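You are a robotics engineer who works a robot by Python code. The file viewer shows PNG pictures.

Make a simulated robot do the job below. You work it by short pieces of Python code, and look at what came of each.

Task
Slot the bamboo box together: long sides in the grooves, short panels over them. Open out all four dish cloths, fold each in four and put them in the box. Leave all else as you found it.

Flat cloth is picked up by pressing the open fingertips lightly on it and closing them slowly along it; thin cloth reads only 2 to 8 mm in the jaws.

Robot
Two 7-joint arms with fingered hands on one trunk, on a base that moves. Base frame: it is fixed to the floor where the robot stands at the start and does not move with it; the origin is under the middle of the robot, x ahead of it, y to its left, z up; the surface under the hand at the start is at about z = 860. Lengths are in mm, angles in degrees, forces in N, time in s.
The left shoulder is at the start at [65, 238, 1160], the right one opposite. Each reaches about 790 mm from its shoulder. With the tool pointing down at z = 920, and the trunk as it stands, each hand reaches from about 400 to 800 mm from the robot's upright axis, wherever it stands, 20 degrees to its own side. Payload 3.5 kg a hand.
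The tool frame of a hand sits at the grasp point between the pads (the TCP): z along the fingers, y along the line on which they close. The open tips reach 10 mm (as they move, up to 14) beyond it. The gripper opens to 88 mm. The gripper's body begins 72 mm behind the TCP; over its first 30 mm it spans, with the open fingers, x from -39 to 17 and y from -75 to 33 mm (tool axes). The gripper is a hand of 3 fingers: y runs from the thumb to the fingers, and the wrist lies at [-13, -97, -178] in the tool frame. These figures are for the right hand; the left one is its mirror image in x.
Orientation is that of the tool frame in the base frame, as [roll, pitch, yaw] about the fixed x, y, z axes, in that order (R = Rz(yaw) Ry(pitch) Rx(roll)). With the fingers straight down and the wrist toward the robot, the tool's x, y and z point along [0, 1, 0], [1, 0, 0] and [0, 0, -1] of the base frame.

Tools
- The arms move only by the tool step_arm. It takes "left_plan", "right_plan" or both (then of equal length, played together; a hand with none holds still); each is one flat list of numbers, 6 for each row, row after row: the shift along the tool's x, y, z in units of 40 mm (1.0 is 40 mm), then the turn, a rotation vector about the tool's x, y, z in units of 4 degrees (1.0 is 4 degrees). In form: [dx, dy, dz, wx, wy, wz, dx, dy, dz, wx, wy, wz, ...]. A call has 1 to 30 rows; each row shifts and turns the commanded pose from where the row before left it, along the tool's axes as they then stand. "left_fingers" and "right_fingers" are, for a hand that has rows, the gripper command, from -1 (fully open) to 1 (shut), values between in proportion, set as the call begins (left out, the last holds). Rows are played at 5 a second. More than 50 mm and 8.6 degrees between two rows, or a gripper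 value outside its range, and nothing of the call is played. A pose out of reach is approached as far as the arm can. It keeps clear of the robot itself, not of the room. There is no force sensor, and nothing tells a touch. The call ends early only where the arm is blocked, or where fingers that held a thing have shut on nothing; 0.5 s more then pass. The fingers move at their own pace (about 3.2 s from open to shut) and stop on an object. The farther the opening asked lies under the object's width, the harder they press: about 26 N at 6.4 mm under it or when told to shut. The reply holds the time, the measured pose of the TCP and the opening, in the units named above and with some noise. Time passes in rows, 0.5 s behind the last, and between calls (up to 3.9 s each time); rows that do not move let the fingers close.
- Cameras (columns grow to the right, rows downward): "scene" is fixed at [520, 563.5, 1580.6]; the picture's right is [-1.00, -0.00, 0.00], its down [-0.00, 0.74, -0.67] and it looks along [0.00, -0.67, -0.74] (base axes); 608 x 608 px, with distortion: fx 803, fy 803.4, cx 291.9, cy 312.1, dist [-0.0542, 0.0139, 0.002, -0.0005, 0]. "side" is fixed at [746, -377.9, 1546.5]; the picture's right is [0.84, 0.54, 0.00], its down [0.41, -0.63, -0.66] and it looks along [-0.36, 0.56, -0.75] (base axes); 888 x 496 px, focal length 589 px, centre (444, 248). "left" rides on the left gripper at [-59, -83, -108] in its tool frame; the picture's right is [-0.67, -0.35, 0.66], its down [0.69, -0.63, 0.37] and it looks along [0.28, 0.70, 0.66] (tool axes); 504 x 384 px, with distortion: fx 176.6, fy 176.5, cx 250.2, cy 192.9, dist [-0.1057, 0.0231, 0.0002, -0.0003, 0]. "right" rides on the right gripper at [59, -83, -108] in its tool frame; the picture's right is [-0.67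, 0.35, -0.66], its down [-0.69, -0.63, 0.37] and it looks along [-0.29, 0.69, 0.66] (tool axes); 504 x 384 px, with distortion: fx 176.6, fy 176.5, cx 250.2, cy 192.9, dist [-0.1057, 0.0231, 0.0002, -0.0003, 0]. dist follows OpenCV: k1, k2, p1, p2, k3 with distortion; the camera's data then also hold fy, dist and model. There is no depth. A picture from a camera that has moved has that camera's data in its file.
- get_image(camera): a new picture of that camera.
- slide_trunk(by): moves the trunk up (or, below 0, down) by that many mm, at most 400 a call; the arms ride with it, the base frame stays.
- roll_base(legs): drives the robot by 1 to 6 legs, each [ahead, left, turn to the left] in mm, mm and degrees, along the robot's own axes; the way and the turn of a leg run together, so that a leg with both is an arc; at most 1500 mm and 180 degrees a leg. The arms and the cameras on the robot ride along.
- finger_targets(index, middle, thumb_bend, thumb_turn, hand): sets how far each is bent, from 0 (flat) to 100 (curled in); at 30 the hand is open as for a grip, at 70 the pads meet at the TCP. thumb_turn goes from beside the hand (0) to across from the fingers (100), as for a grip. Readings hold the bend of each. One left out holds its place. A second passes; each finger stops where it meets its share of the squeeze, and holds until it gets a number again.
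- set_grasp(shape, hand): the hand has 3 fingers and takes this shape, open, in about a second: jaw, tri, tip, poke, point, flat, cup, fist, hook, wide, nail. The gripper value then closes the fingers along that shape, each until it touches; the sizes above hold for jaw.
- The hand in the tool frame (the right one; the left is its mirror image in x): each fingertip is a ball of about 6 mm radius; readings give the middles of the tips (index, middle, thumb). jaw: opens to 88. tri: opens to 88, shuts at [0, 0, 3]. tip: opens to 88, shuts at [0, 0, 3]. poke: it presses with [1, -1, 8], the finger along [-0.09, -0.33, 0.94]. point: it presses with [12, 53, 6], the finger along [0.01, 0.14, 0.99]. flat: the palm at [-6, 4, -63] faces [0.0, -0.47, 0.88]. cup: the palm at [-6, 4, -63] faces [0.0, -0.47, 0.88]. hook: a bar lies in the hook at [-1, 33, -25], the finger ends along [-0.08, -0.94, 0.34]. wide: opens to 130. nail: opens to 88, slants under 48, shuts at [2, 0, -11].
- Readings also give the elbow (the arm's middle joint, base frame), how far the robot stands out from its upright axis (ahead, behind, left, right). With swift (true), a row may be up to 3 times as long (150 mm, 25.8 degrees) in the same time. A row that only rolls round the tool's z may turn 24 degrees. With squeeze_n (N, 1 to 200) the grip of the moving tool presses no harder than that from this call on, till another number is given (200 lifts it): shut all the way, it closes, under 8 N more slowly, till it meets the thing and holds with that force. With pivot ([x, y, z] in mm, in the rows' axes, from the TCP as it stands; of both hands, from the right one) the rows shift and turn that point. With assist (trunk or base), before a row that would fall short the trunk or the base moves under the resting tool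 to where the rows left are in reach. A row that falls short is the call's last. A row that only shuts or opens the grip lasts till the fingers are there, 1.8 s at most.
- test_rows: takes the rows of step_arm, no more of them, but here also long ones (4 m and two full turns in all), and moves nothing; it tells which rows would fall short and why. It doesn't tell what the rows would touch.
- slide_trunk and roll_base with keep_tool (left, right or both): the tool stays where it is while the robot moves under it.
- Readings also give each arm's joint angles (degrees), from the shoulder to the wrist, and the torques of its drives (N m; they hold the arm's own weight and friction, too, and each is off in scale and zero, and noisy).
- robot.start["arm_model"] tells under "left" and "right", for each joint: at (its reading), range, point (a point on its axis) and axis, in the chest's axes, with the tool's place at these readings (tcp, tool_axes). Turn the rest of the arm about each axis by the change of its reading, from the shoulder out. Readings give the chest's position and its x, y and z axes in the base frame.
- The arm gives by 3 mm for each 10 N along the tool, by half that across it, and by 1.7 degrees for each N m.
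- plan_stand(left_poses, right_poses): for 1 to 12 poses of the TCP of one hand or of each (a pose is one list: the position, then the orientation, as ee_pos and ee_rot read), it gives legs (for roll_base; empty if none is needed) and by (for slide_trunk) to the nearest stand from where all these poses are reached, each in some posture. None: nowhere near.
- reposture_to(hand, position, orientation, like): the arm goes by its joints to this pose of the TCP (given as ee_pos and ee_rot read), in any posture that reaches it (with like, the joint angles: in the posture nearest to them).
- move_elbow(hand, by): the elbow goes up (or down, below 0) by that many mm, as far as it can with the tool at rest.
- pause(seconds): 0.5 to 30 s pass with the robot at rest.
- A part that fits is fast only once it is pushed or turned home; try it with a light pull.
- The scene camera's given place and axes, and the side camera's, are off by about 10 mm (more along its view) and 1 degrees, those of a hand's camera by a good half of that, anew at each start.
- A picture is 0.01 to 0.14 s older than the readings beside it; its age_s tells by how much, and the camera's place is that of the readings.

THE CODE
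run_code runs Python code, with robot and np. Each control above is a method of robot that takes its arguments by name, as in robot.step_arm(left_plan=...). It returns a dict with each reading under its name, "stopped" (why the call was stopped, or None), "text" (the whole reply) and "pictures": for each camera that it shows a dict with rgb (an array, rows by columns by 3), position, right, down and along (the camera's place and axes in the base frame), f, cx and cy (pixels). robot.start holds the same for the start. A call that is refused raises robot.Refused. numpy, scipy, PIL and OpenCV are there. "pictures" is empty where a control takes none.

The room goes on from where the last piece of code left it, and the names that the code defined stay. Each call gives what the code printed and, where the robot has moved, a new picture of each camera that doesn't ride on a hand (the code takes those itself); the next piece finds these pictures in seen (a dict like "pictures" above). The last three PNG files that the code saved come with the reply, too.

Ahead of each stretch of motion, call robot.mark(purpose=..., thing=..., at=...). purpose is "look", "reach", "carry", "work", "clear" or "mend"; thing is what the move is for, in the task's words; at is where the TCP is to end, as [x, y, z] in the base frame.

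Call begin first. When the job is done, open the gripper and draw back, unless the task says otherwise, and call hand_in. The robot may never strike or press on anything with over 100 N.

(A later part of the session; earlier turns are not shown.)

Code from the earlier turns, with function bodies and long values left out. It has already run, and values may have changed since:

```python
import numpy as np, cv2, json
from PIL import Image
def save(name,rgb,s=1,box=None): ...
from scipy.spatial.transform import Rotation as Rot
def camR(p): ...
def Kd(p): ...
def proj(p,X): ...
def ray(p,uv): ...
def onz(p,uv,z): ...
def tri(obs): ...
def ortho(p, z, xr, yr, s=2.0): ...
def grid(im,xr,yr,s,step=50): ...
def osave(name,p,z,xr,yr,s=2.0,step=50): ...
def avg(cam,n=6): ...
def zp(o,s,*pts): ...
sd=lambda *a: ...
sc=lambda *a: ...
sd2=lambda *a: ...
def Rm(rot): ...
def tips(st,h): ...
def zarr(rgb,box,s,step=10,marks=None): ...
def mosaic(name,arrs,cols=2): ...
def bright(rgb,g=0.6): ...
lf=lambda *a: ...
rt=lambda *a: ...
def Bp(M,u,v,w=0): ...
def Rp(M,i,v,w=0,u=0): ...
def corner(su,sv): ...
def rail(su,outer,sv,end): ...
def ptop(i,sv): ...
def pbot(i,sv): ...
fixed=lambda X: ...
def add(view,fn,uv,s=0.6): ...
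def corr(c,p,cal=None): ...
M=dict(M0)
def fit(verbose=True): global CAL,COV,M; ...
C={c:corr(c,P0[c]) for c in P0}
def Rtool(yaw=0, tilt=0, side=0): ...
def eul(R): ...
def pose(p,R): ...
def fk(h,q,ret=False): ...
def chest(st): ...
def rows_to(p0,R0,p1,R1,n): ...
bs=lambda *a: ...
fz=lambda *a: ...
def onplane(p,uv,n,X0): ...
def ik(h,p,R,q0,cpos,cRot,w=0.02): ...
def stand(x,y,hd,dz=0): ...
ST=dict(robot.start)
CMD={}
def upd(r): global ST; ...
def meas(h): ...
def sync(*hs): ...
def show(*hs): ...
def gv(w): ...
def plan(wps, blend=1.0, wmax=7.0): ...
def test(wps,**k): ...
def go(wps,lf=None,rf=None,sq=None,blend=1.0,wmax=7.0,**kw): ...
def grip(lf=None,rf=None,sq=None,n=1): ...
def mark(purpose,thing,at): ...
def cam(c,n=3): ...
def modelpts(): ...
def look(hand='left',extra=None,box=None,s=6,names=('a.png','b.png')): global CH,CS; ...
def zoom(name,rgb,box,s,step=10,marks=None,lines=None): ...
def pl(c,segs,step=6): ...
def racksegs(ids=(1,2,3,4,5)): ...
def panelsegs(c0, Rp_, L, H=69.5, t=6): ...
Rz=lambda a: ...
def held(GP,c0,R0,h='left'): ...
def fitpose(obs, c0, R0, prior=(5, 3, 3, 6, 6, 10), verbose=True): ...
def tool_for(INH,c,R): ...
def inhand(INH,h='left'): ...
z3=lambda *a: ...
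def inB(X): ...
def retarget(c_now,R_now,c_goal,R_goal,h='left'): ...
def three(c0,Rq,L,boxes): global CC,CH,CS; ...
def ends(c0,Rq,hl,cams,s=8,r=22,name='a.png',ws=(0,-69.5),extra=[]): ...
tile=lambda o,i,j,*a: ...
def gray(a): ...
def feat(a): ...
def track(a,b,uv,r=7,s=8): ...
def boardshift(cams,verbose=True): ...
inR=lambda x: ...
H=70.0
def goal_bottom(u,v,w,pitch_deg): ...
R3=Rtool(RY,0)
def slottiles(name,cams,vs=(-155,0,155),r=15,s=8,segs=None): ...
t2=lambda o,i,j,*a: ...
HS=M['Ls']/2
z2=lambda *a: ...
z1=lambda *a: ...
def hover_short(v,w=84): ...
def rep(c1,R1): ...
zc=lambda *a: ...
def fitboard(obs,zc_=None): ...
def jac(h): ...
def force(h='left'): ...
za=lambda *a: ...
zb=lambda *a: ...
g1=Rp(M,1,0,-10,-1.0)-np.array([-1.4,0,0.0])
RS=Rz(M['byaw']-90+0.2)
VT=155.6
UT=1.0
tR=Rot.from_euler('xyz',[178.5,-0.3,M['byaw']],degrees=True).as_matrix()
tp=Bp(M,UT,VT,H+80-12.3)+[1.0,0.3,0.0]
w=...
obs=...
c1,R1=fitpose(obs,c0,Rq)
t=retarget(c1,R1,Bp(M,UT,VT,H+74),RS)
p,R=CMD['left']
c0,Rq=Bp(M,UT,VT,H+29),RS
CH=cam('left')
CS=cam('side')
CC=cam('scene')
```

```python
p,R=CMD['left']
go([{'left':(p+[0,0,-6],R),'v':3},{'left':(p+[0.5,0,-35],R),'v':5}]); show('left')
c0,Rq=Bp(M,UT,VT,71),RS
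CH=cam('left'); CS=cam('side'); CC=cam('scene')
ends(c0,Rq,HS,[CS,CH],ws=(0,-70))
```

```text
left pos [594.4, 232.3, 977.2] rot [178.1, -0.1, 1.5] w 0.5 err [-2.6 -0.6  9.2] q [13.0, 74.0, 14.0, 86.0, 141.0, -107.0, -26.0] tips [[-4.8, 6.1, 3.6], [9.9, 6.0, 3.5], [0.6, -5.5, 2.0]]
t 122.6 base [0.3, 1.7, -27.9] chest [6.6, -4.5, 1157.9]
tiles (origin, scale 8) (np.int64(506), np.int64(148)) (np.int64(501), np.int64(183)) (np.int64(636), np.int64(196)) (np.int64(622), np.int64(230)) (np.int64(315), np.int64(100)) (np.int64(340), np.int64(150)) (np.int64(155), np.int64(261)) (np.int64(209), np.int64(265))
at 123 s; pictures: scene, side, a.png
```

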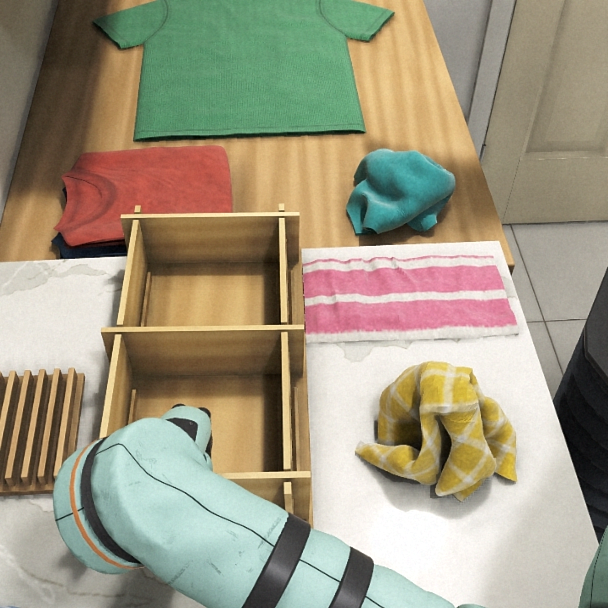

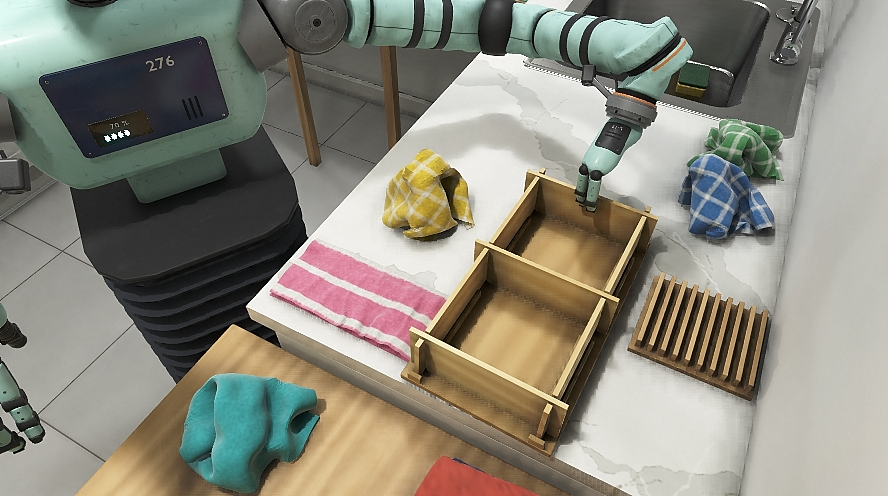

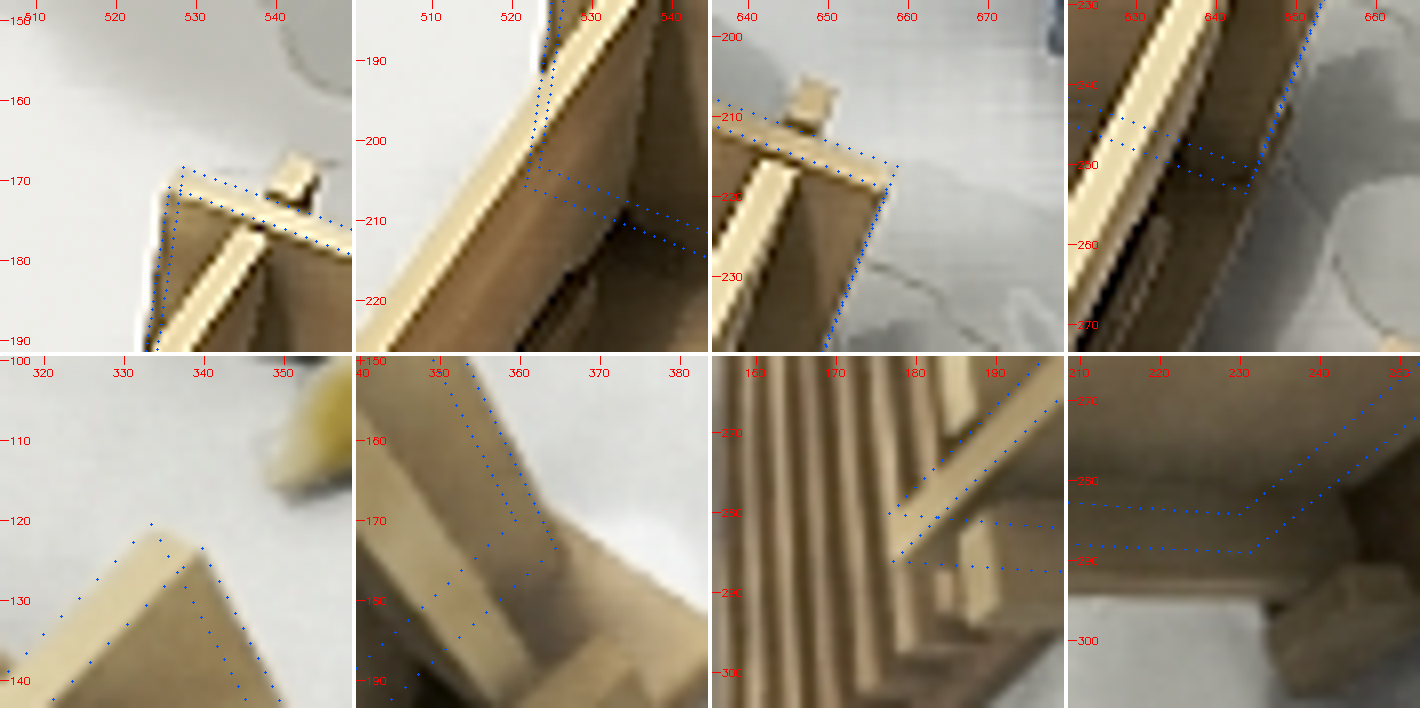

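```python
Pb=dict(scene=CC,side=CS,left=CH)
p,R=CMD['left']
go([{'left':(p+[0,0,14.5],R),'v':4}]); show('left')
CH=cam('left'); CS=cam('side',8); CC=cam('scene',8)
for k,X in dict(shortN=Bp(M,-93,155.6,71),shortF=Bp(M,95,155.6,71),earN=Bp(M,-75,171,71),earF=Bp(M,78,171,71),boardFL=corner(1,1)(M),midN=Bp(M,-93,0,71)).items():
    d,mx=track(Pb['side']['rgb'],CS['rgb'],proj(CS,X),r=4); print(k,d.round(1),round(mx,2))
zoom('a.png',CC['rgb'],(340,345,540,515),7)
zoom('b.png',CS['rgb'],(370,135,490,255),9)
zoom('c.png',CS['rgb'],(665,105,800,250),9)
print(onz(CS,[(313,165),(395,150)],0).round())
```

```text
left pos [595.5, 233.2, 980.9] rot [178.2, 0.2, 1.4] w 0.2 err [-1.5  0.3 -1.6] q [12.0, 75.0, 14.0, 86.0, 142.0, -108.0, -26.0] tips [[-4.8, 6.1, 3.6], [9.9, 6.0, 3.5], [0.6, -5.5, 2.0]]
t 123.9 base [0.4, 1.6, -27.9] chest [10.8, -4.1, 1157.6]
shortN [ 1.  -0.4] 0.98
shortF [ 1.2 -1.4] 0.98
earN [ 1.  -0.2] 0.98
earF [1.4 0.4] 0.75
boardFL [ 1.4 -0.2] 0.88
midN [ 0.4 -0.4] 0.99
[[-663.  862.    0.]
 [-442. 1115.    0.]]
at 124 s; pictures: scene, side, a.png, b.png, c.png
```

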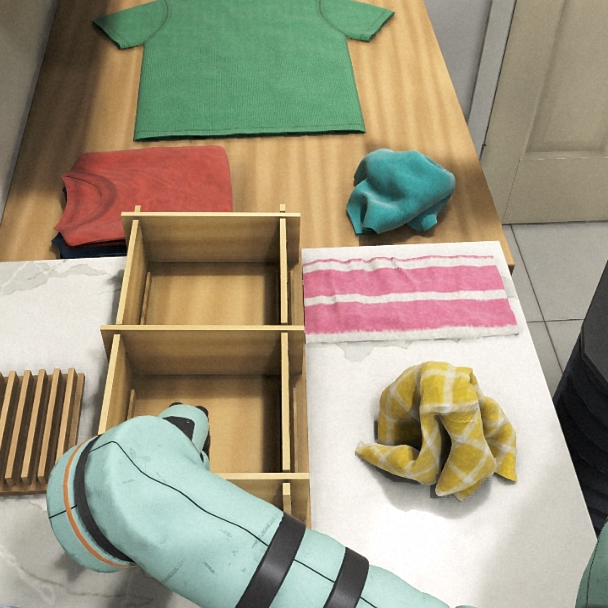

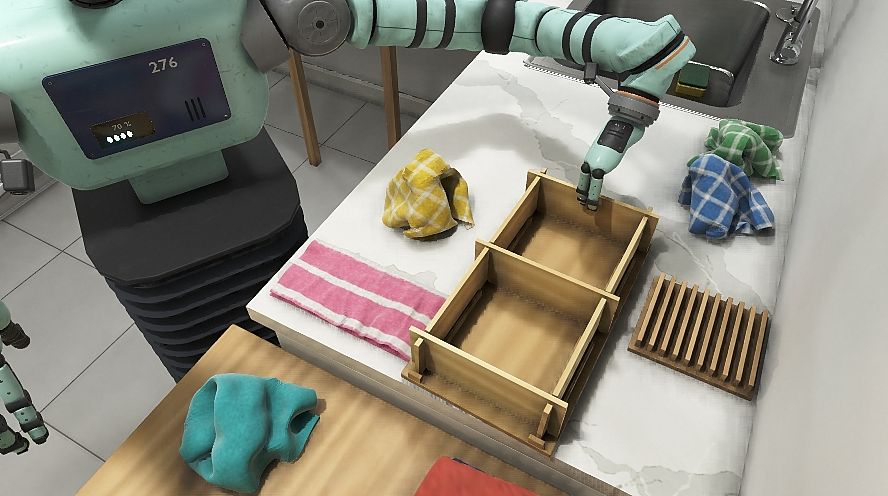

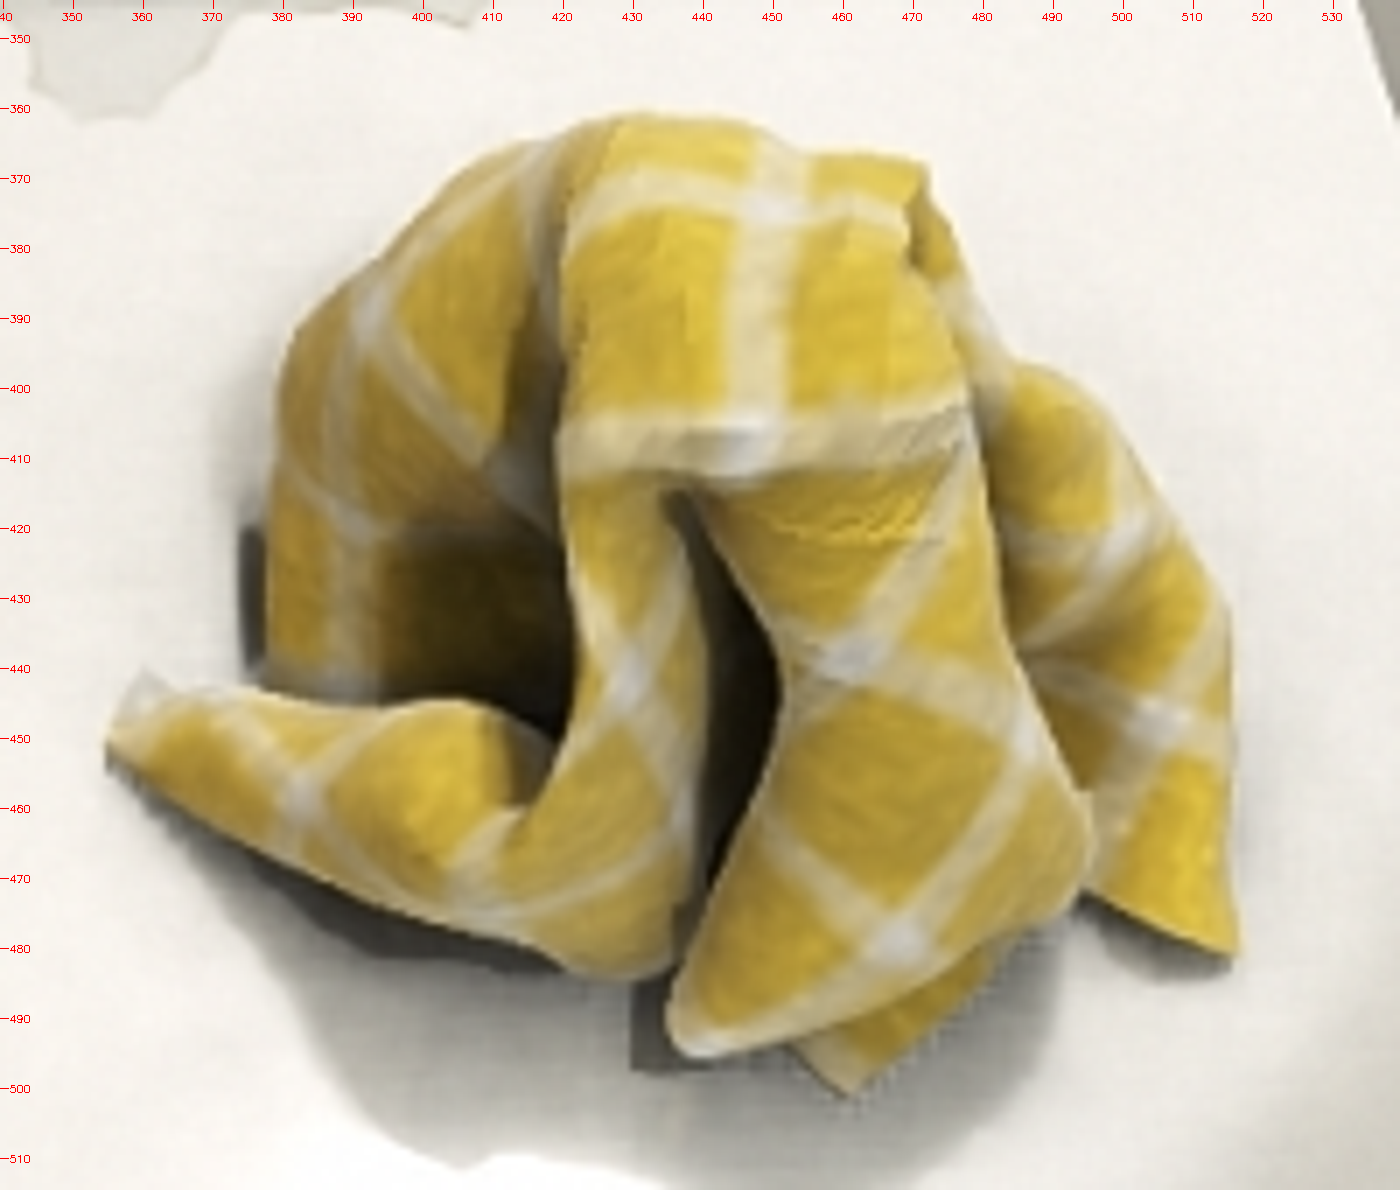

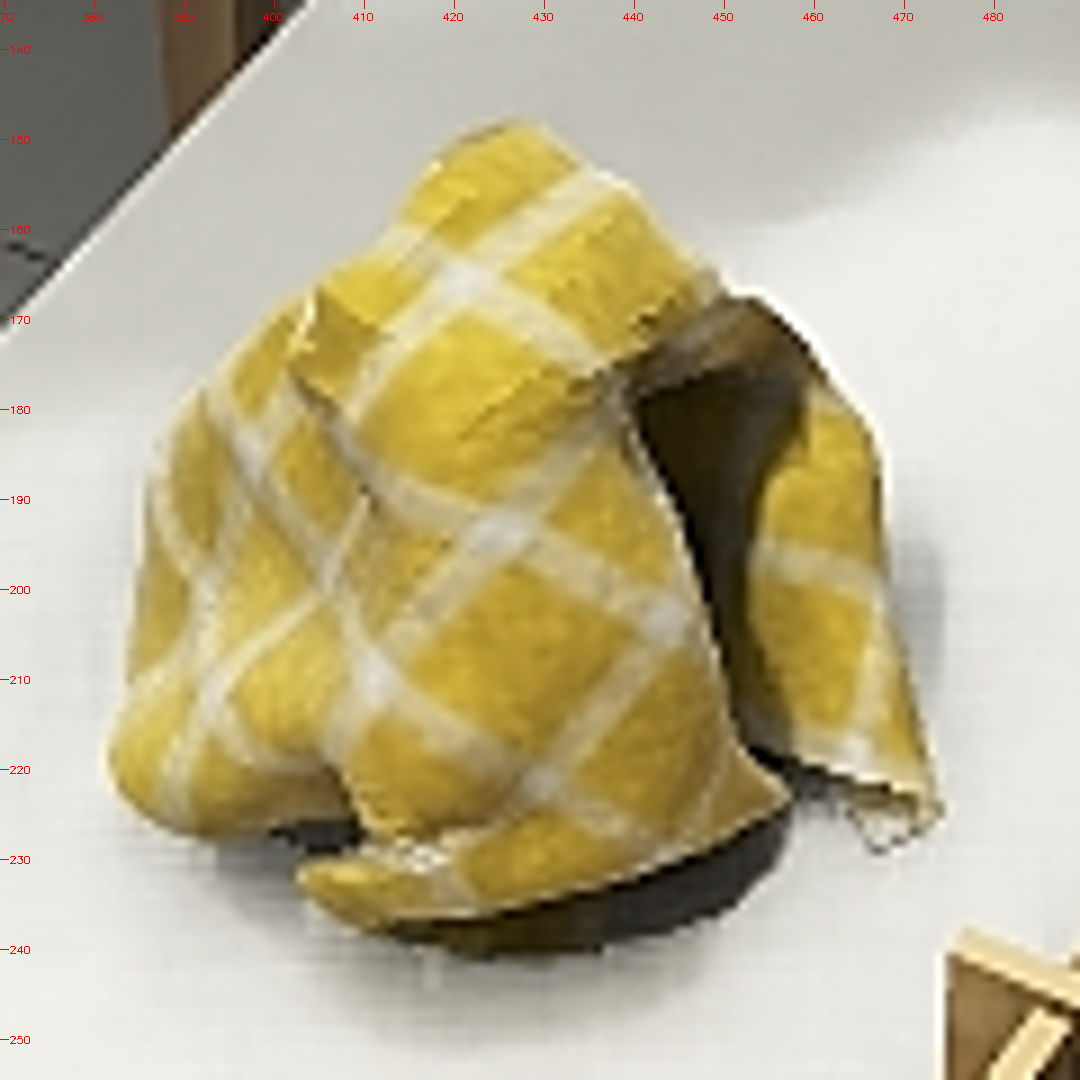

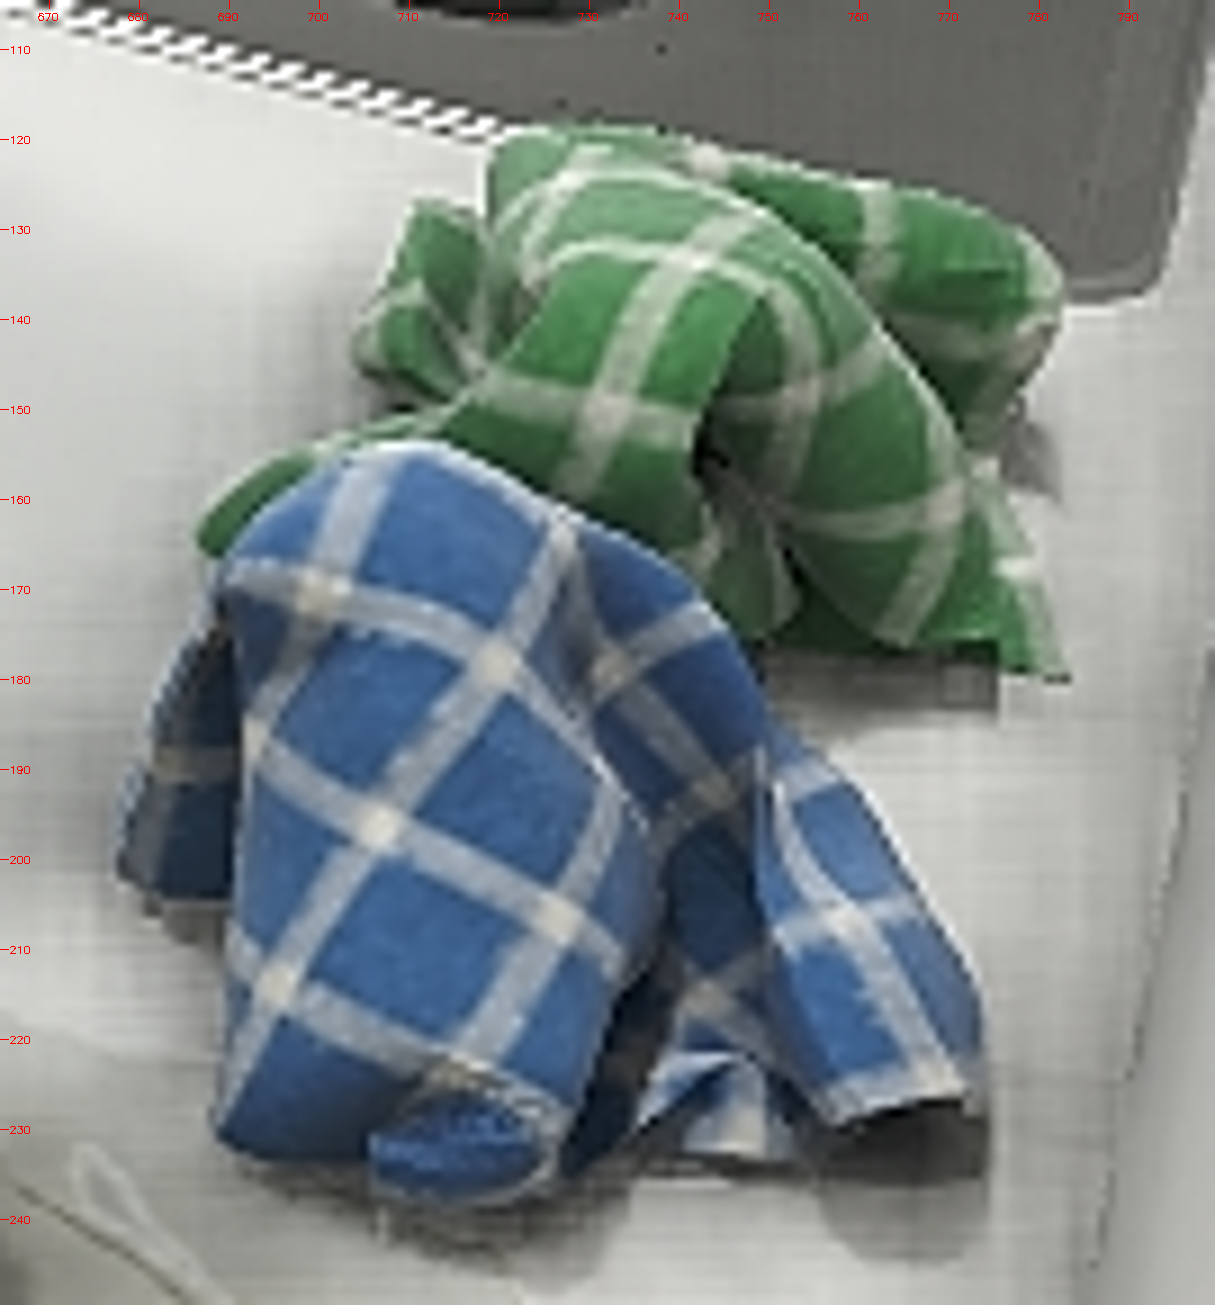

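```python
p,R=CMD['left']
mark('clear','short panel',p+[-20,20,95])
go([{'left':(p+[0,0,-5.5],R),'v':3}])
go([{'left':(p+[0,0,-5.5],R),'hold':1},{'left':(p+[0,0,20],R),'v':12},{'left':(p+[-40,-10,100],Rtool(-70)),'v':30}],lf=gv(36))
mark('reach','yellow dish cloth',[310,200,925])
r=upd(robot.roll_base(legs=[[0,0,32.8],[3,378,0]])); sync(); show()
CR=cam('right',4); CS=cam('side',4); CC=cam('scene',4); CH=cam('left',4)
zoom('a.png',CR['rgb'],(0,0,504,384),3)
```

```text
left pos [314.0, 871.8, 1081.3] rot [179.9, -0.1, 53.0] w 34.4 err [0. 0. 0.] q [-3.0, 85.0, 35.0, 102.0, 140.0, -100.0, 1.0] tips [[-4.0, 25.0, 3.1], [8.8, 23.4, 3.0], [0.4, -23.9, 2.7]]
right pos [443.7, 258.9, 1111.0] rot [-179.9, 0.1, 95.2] w 87.7 err [0. 0. 0.] q [107.0, 76.0, -76.0, 126.0, -131.0, 95.0, -132.0] tips [[4.5, 49.2, 1.6], [-9.2, 50.4, 3.3], [0.4, -49.3, 0.7]]
t 132.4 base [-36.3, 382.4, 4.9] chest [-21.3, 384.7, 1158.6]
at 132 s; pictures: scene, side, a.png
```

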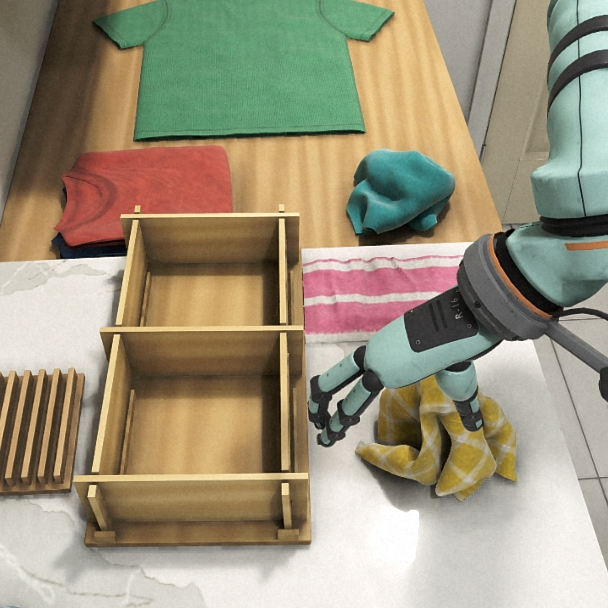

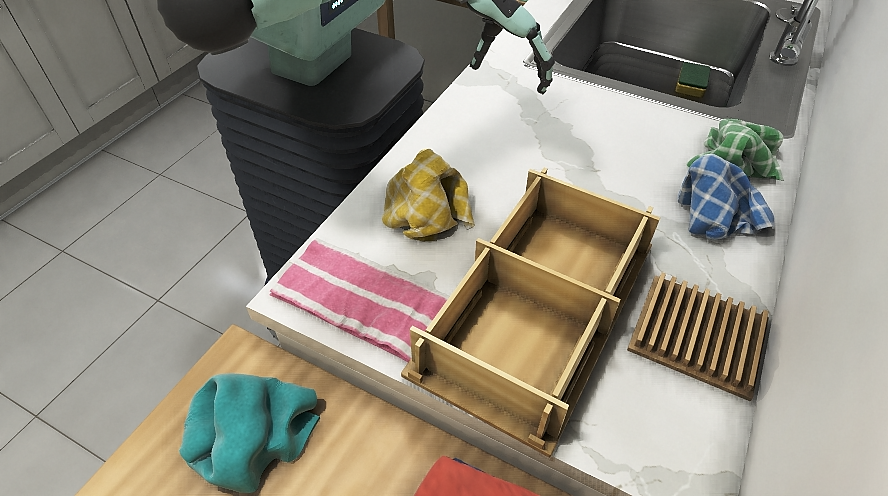

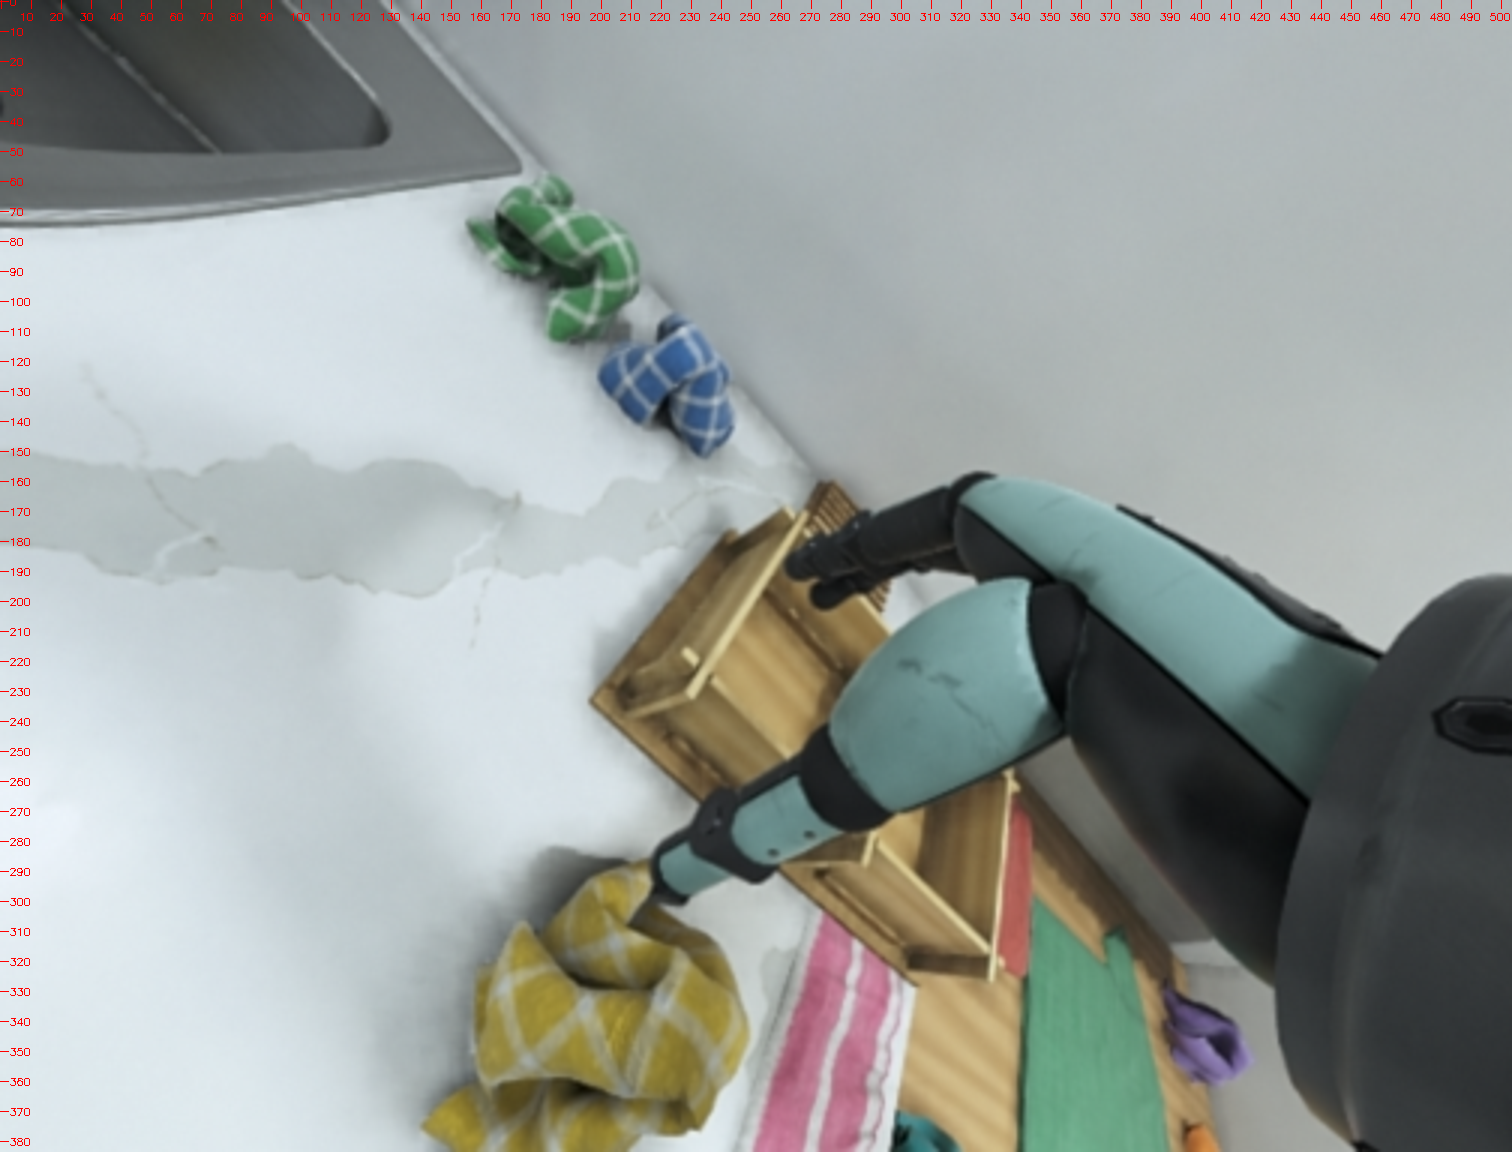

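```python
X,e=tri([(CC,(516.3,481.5)),(CR,(140.5,374.5))]); print('C',X.round(1),e); CORN=X
X,e=tri([(CC,(460.7,501)),(CR,(157.5,350))]); print('B?',X.round(1),e)
X,e=tri([(CC,(355,450)),(CS,(474.5,224.5))]); print('A',X.round(1),e)
# counter height by matching the marble between views
def ncc(a,b):
    a=feat(a);b=feat(b); return float((a*b).sum()/np.sqrt((a*a).sum()*(b*b).sum()))
for z in range(904,918,1):
    xr,yr=(430,640),(300,460)
    o=[cv2.GaussianBlur(ortho(c,z,xr,yr,1),(0,0),1.5) for c in(C['side'],CR,C['left'])]
    print(z,round(ncc(o[0],o[1]),3),round(ncc(o[0][:110],o[2][:110]),3),end=' | ')
osave('a.png',CR,915,(230,500),(60,330),3.5,25)
osave('b.png',CC,915,(230,500),(60,330),3.5,25)
```

```text
C [309.8 188.9 914.3] [array([-0., -0.]), array([-0.1,  0. ])]
B? [325.  119.4 744.8] [array([-0.9, -1.3]), array([-0.9,  0.1])]
A [457.2 158.6 914. ] [array([-0.7,  0.2]), array([-0.4, -0.2])]
904 0.04 -0.01 | 905 0.099 -0.008 | 906 0.242 0.024 | 907 0.446 0.091 | 908 0.651 0.18 | 909 0.747 0.26 | 910 0.666 0.288 | 911 0.444 0.249 | 912 0.199 0.164 | 913 0.024 0.073 | 914 -0.042 0.011 | 915 -0.018 -0.014 | 916 0.038 -0.01 | 917 0.084 0.001 |
at 132 s; pictures: a.png, b.png
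```

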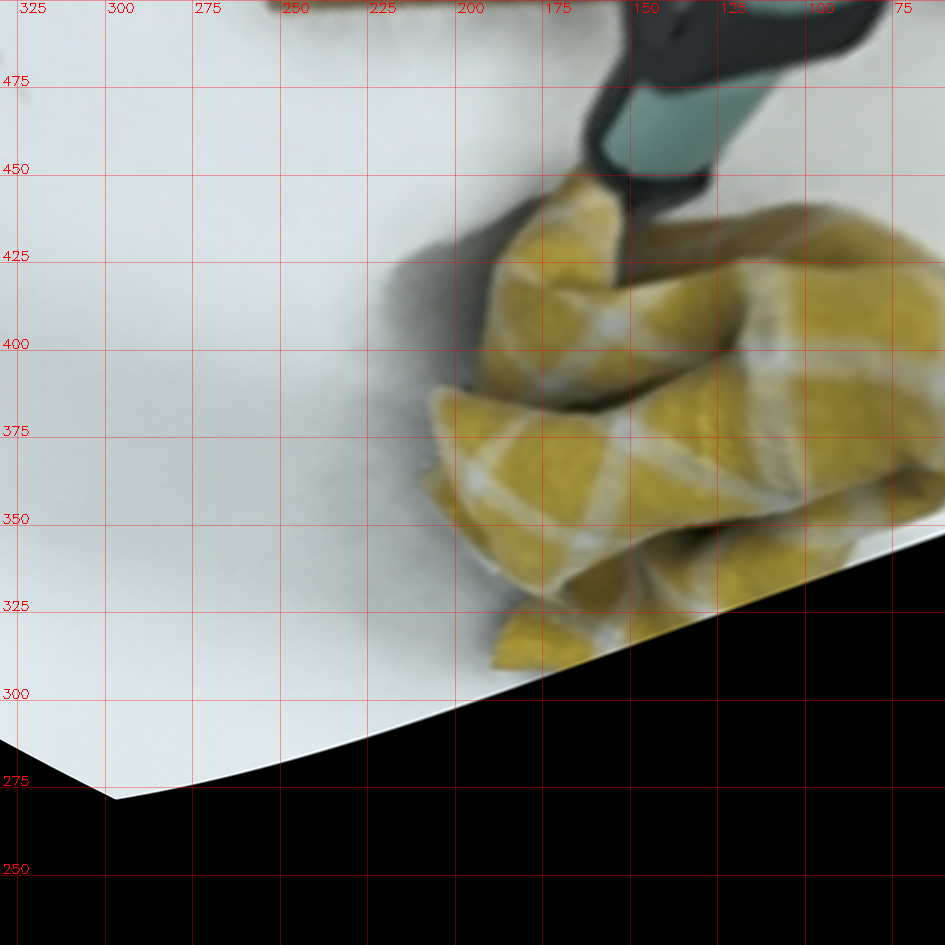

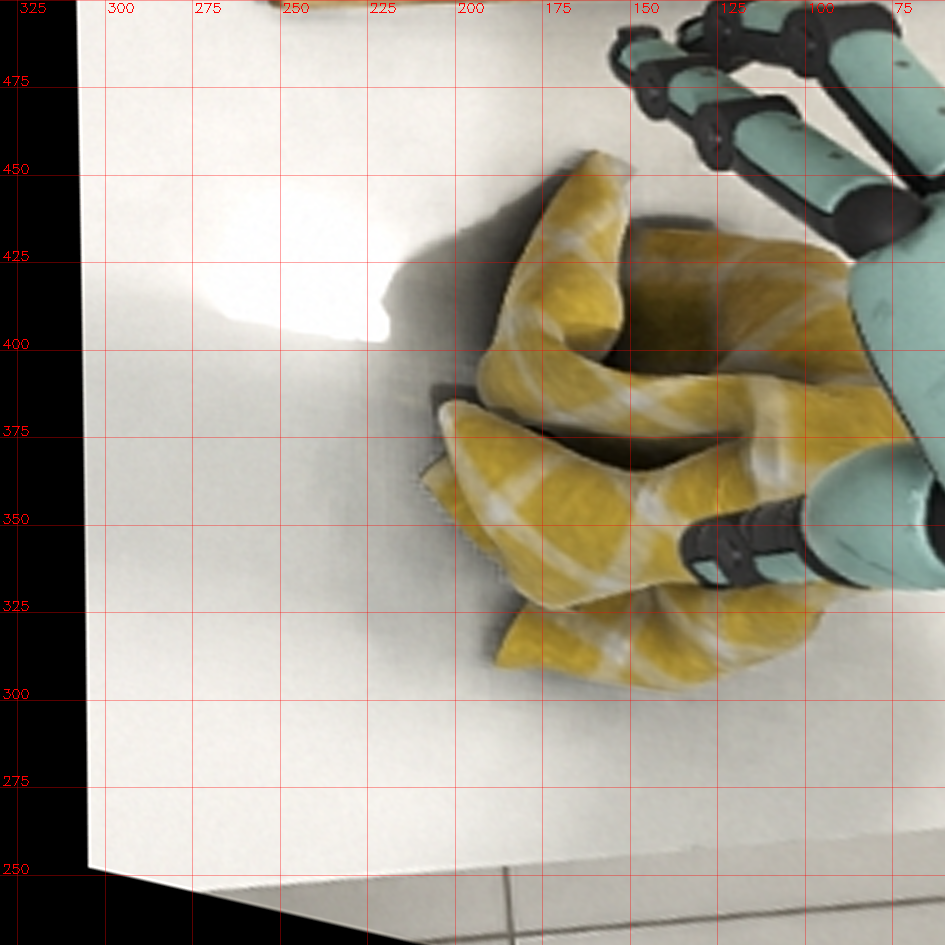

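```python
CS=cam('side',4); CC=cam('scene',4); CH=cam('left',3); CR=cam('right',3)
Image.fromarray(CS['rgb']).resize((1776,992),Image.BICUBIC).save('a.png')
Image.fromarray(CC['rgb']).resize((1216,1216),Image.BICUBIC).save('b.png')
mosaic('c.png',[cv2.resize(CH['rgb'],None,fx=2,fy=2,interpolation=cv2.INTER_CUBIC),cv2.resize(CR['rgb'],None,fx=2,fy=2,interpolation=cv2.INTER_CUBIC)],1)
show()
print(ST['text'])
```

```text
left pos [314.0, 871.8, 1081.3] rot [179.9, -0.1, 53.0] w 34.4 err [0. 0. 0.] q [-3.0, 85.0, 35.0, 102.0, 140.0, -100.0, 1.0] tips [[-4.0, 25.0, 3.1], [8.8, 23.4, 3.0], [0.4, -23.9, 2.7]]
right pos [443.7, 258.9, 1111.0] rot [-179.9, 0.1, 95.2] w 87.7 err [0. 0. 0.] q [107.0, 76.0, -76.0, 126.0, -131.0, 95.0, -132.0] tips [[4.5, 49.2, 1.6], [-9.2, 50.4, 3.3], [0.4, -49.3, 0.7]]
t 132.4 base [-36.3, 382.4, 4.9] chest [-21.3, 384.7, 1158.6]
time_s: 132.4
left_ee_pos: [314.0, 871.8, 1081.3]
left_ee_rot: [179.9, -0.1, 53.0]
left_gripper_width: 34.4
left_shape: jaw
left_bend: [54.0, 54.0, 55.0, 100.0]
left_fingertips: [[-4.0, 25.0, 3.1], [8.8, 23.4, 3.0], [0.4, -23.9, 2.7]]
left_joint angles: [-3.4, 84.6, 35.4, 102.4, 140.0, -100.0, 1.0]
left_joint torques: [4.22, 13.28, 4.83, 0.33, 0.21, 0.38, 0.21]
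left_elbow: [-19.0, 927.0, 1140.0]
right_ee_pos: [443.7, 258.9, 1111.0]
right_ee_rot: [-179.9, 0.1, 95.2]
right_gripper_width: 87.7
right_shape: jaw
right_bend: [30.0, 30.0, 30.0, 97.0]
right_fingertips: [[4.5, 49.2, 1.6], [-9.2, 50.4, 3.3], [0.4, -49.3, 0.7]]
right_joint angles: [107.4, 75.8, -75.5, 125.8, -130.9, 94.9, -131.5]
right_joint torques: [12.53, 3.99, 5.34, -2.72, -0.45, -0.33, -0.17]
right_elbow: [263.1, -40.0, 1284.0]
trunk travel left (down, up): [-235.0, 219.0]
robot x, y, heading: [-36.3, 382.4, 4.9]
stands out: [530.0, 240.0, 610.0, 510.0]
chest position: [-21.3, 384.7, 1158.6]
chest axes: [[0.9874, 0.0896, -0.1301], [-0.0906, 0.9959, -0.002], [0.1294, 0.0137, 0.9915]]
at 132 s; pictures: a.png, b.png, c.png
```

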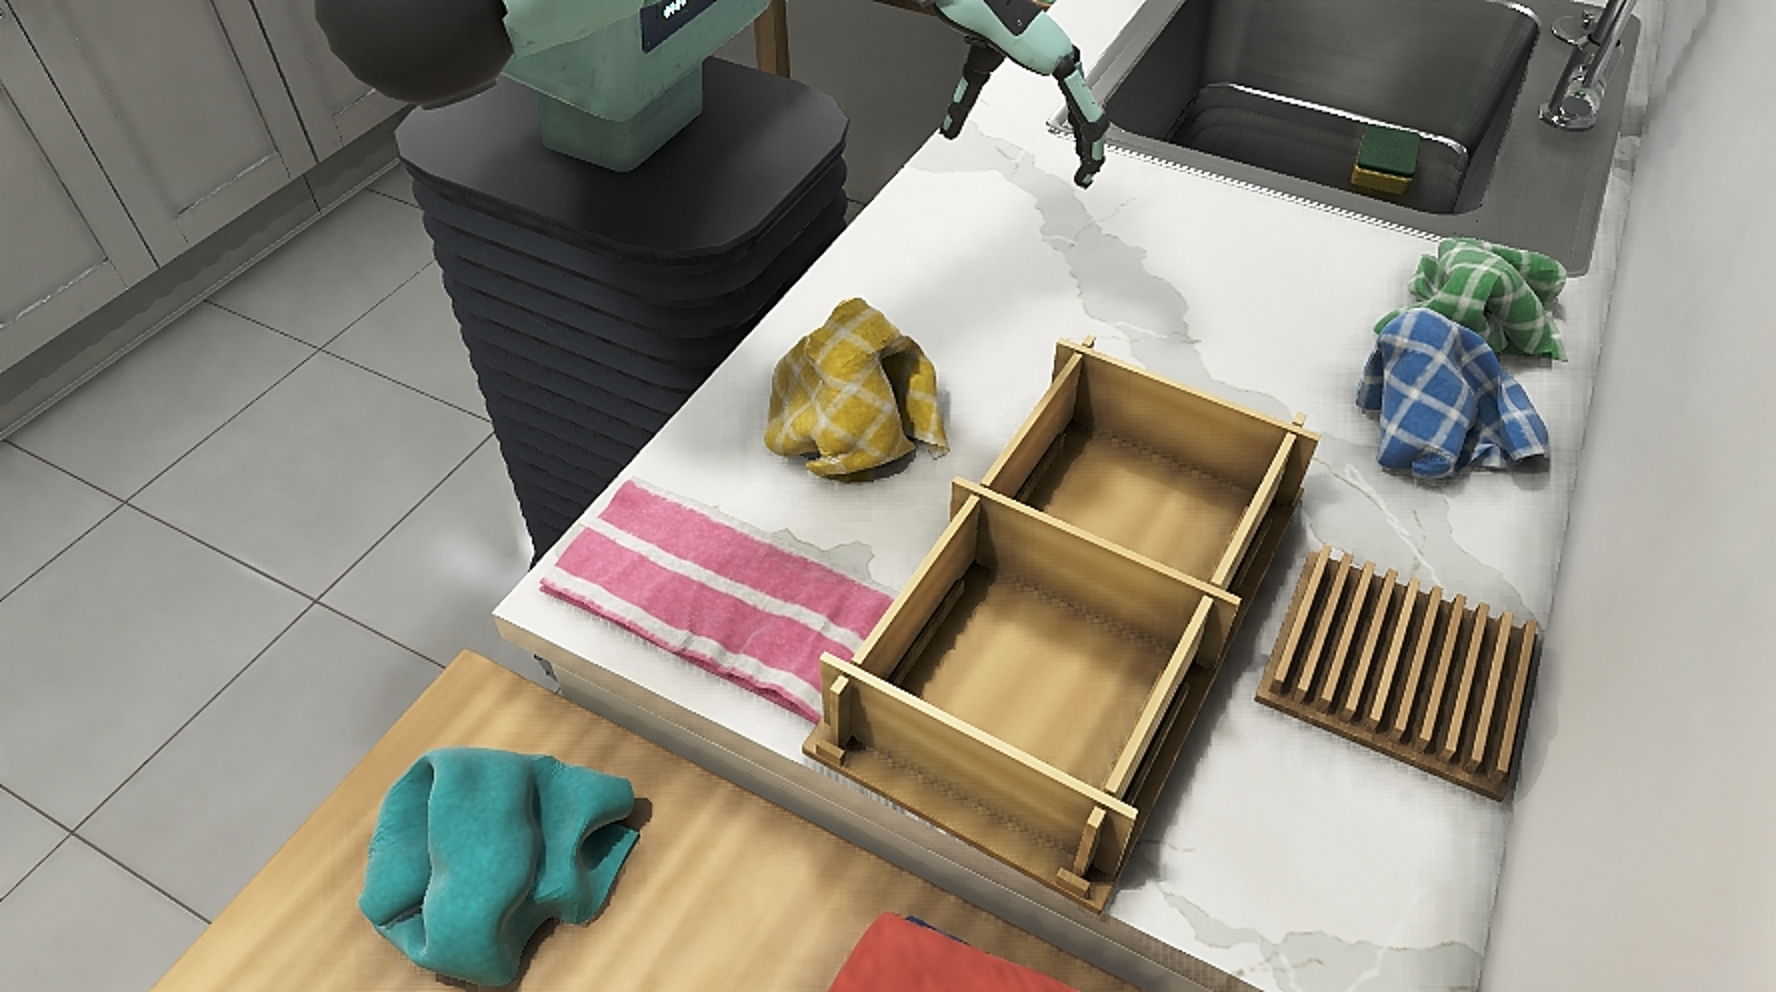

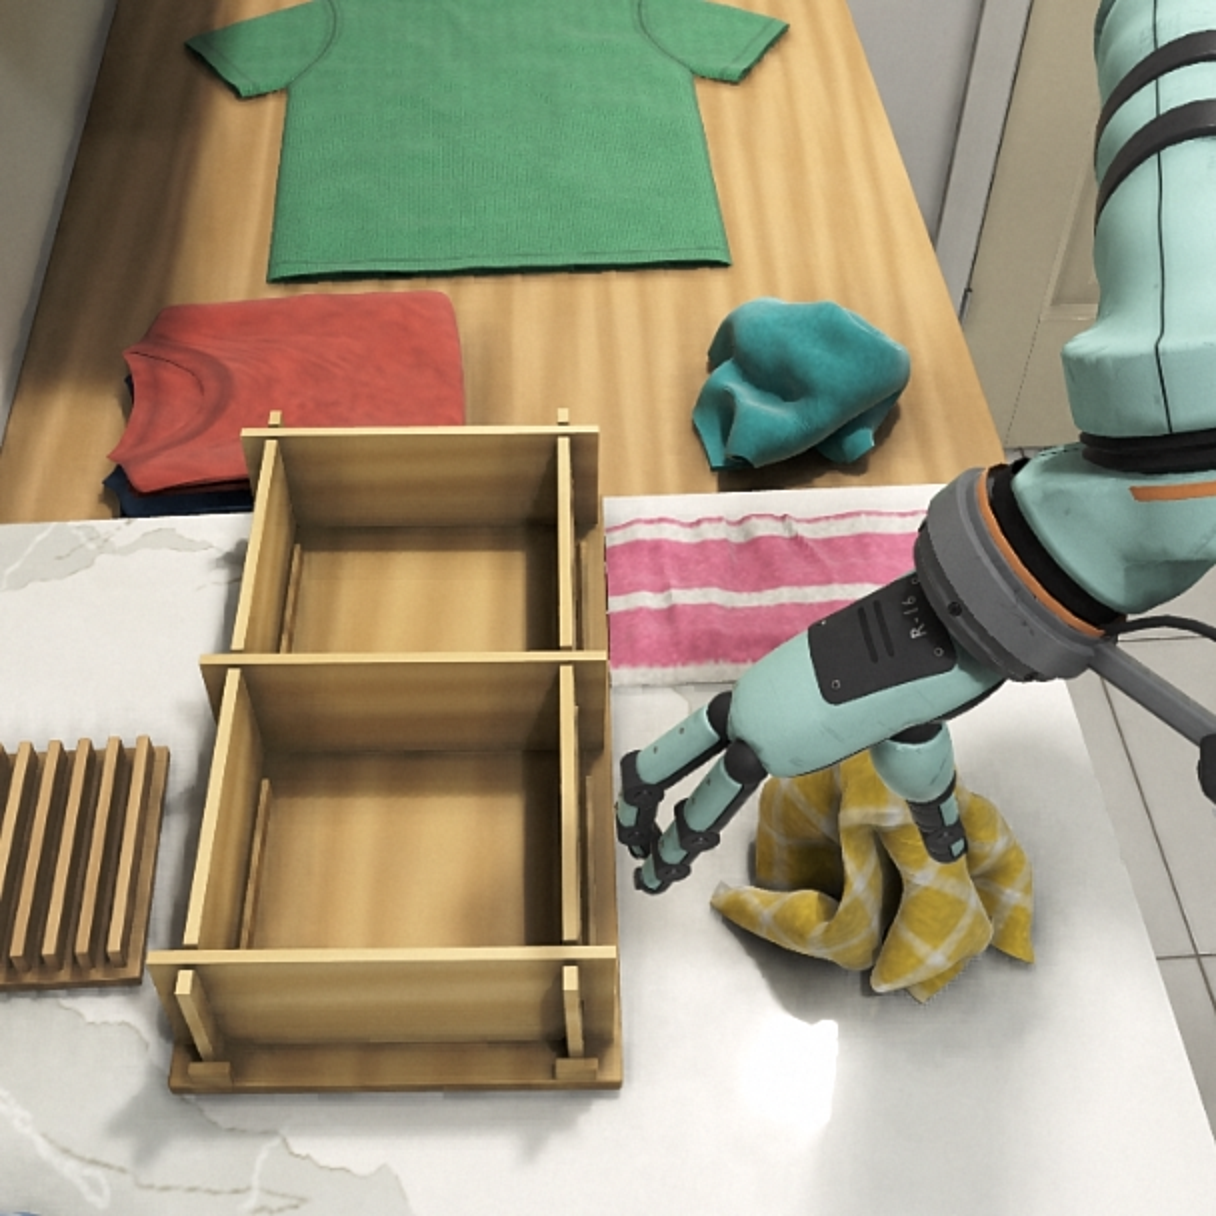

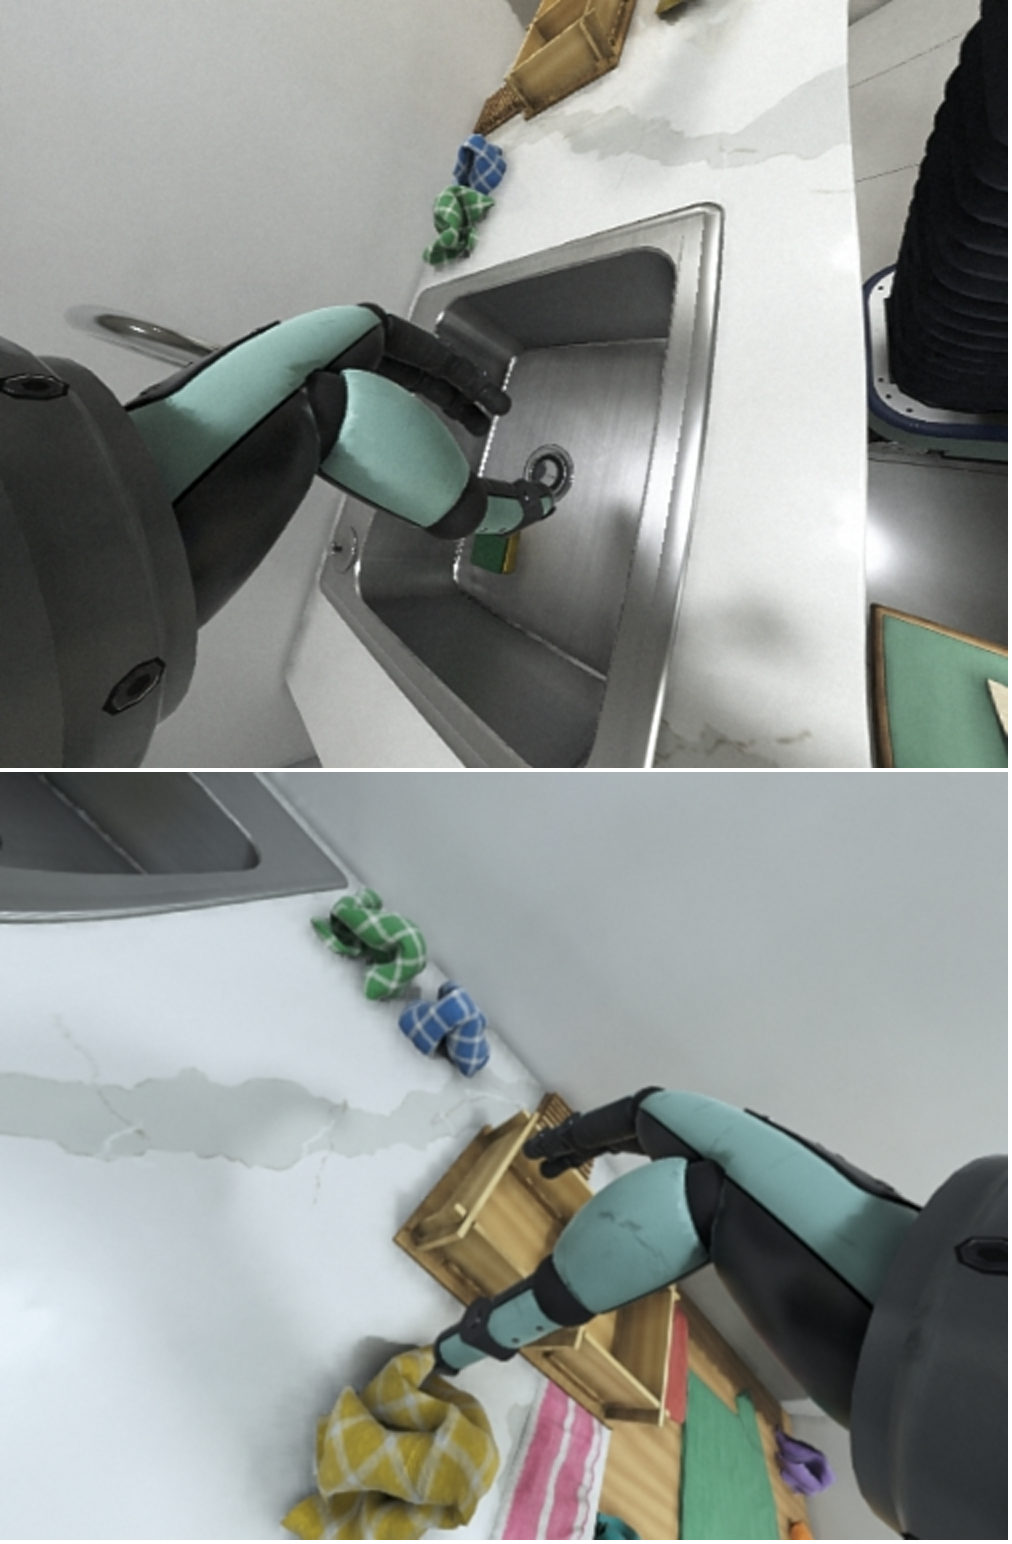

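```python
P3=np.array([[309.8,188.9,914.3],[457.2,158.6,914],[362,210,911]])
a=zoom(None,CC['rgb'],(345,365,535,515),6,marks=proj(CC,P3))
b=zoom(None,CS['rgb'],(370,135,490,255),8,marks=proj(CS,P3))
c=zoom(None,CR['rgb'],(130,270,270,384),8,marks=proj(CR,P3))
Image.fromarray(a).save('a.png');Image.fromarray(b).save('b.png');Image.fromarray(c).save('c.png')
print(robot.start['arm_model']['right'])
```

```text
{'at': [107.51, 75.82, -75.47, 125.96, -130.85, 94.96, -131.4], 'range': [[-66.0, 170.0], [-23.0, 147.0], [-147.0, 147.0], [2.0, 144.0], [-164.0, 164.0], [-164.0, 164.0], [-172.0, 172.0]], 'point': [[36.8, -173.6, 0.8], [55.7, -233.4, 25.6], [100.5, -302.9, 62.0], [225.5, -447.1, 156.1], [275.2, -366.8, 173.0], [330.7, -180.5, 177.2], [369.3, -180.5, 138.0]], 'axis': [[-0.0007, -0.9555, 0.295], [0.3033, -0.2813, -0.9104], [0.4954, -0.7696, 0.4029], [-0.4978, 0.1285, 0.8577], [0.2853, 0.9582, 0.022], [-0.1118, 0.5739, -0.8113], [0.7015, 0.0009, -0.7126]], 'slides': [False, False, False, False, False, False, False], 'tcp': [450.1, -167.6, 13.7], 'tool_axes': [[0.0002, 1.0, 0.0015], [0.9913, -0.0004, 0.1314], [0.1314, 0.0014, -0.9913]]}
at 132 s; pictures: a.png, b.png, c.png
```

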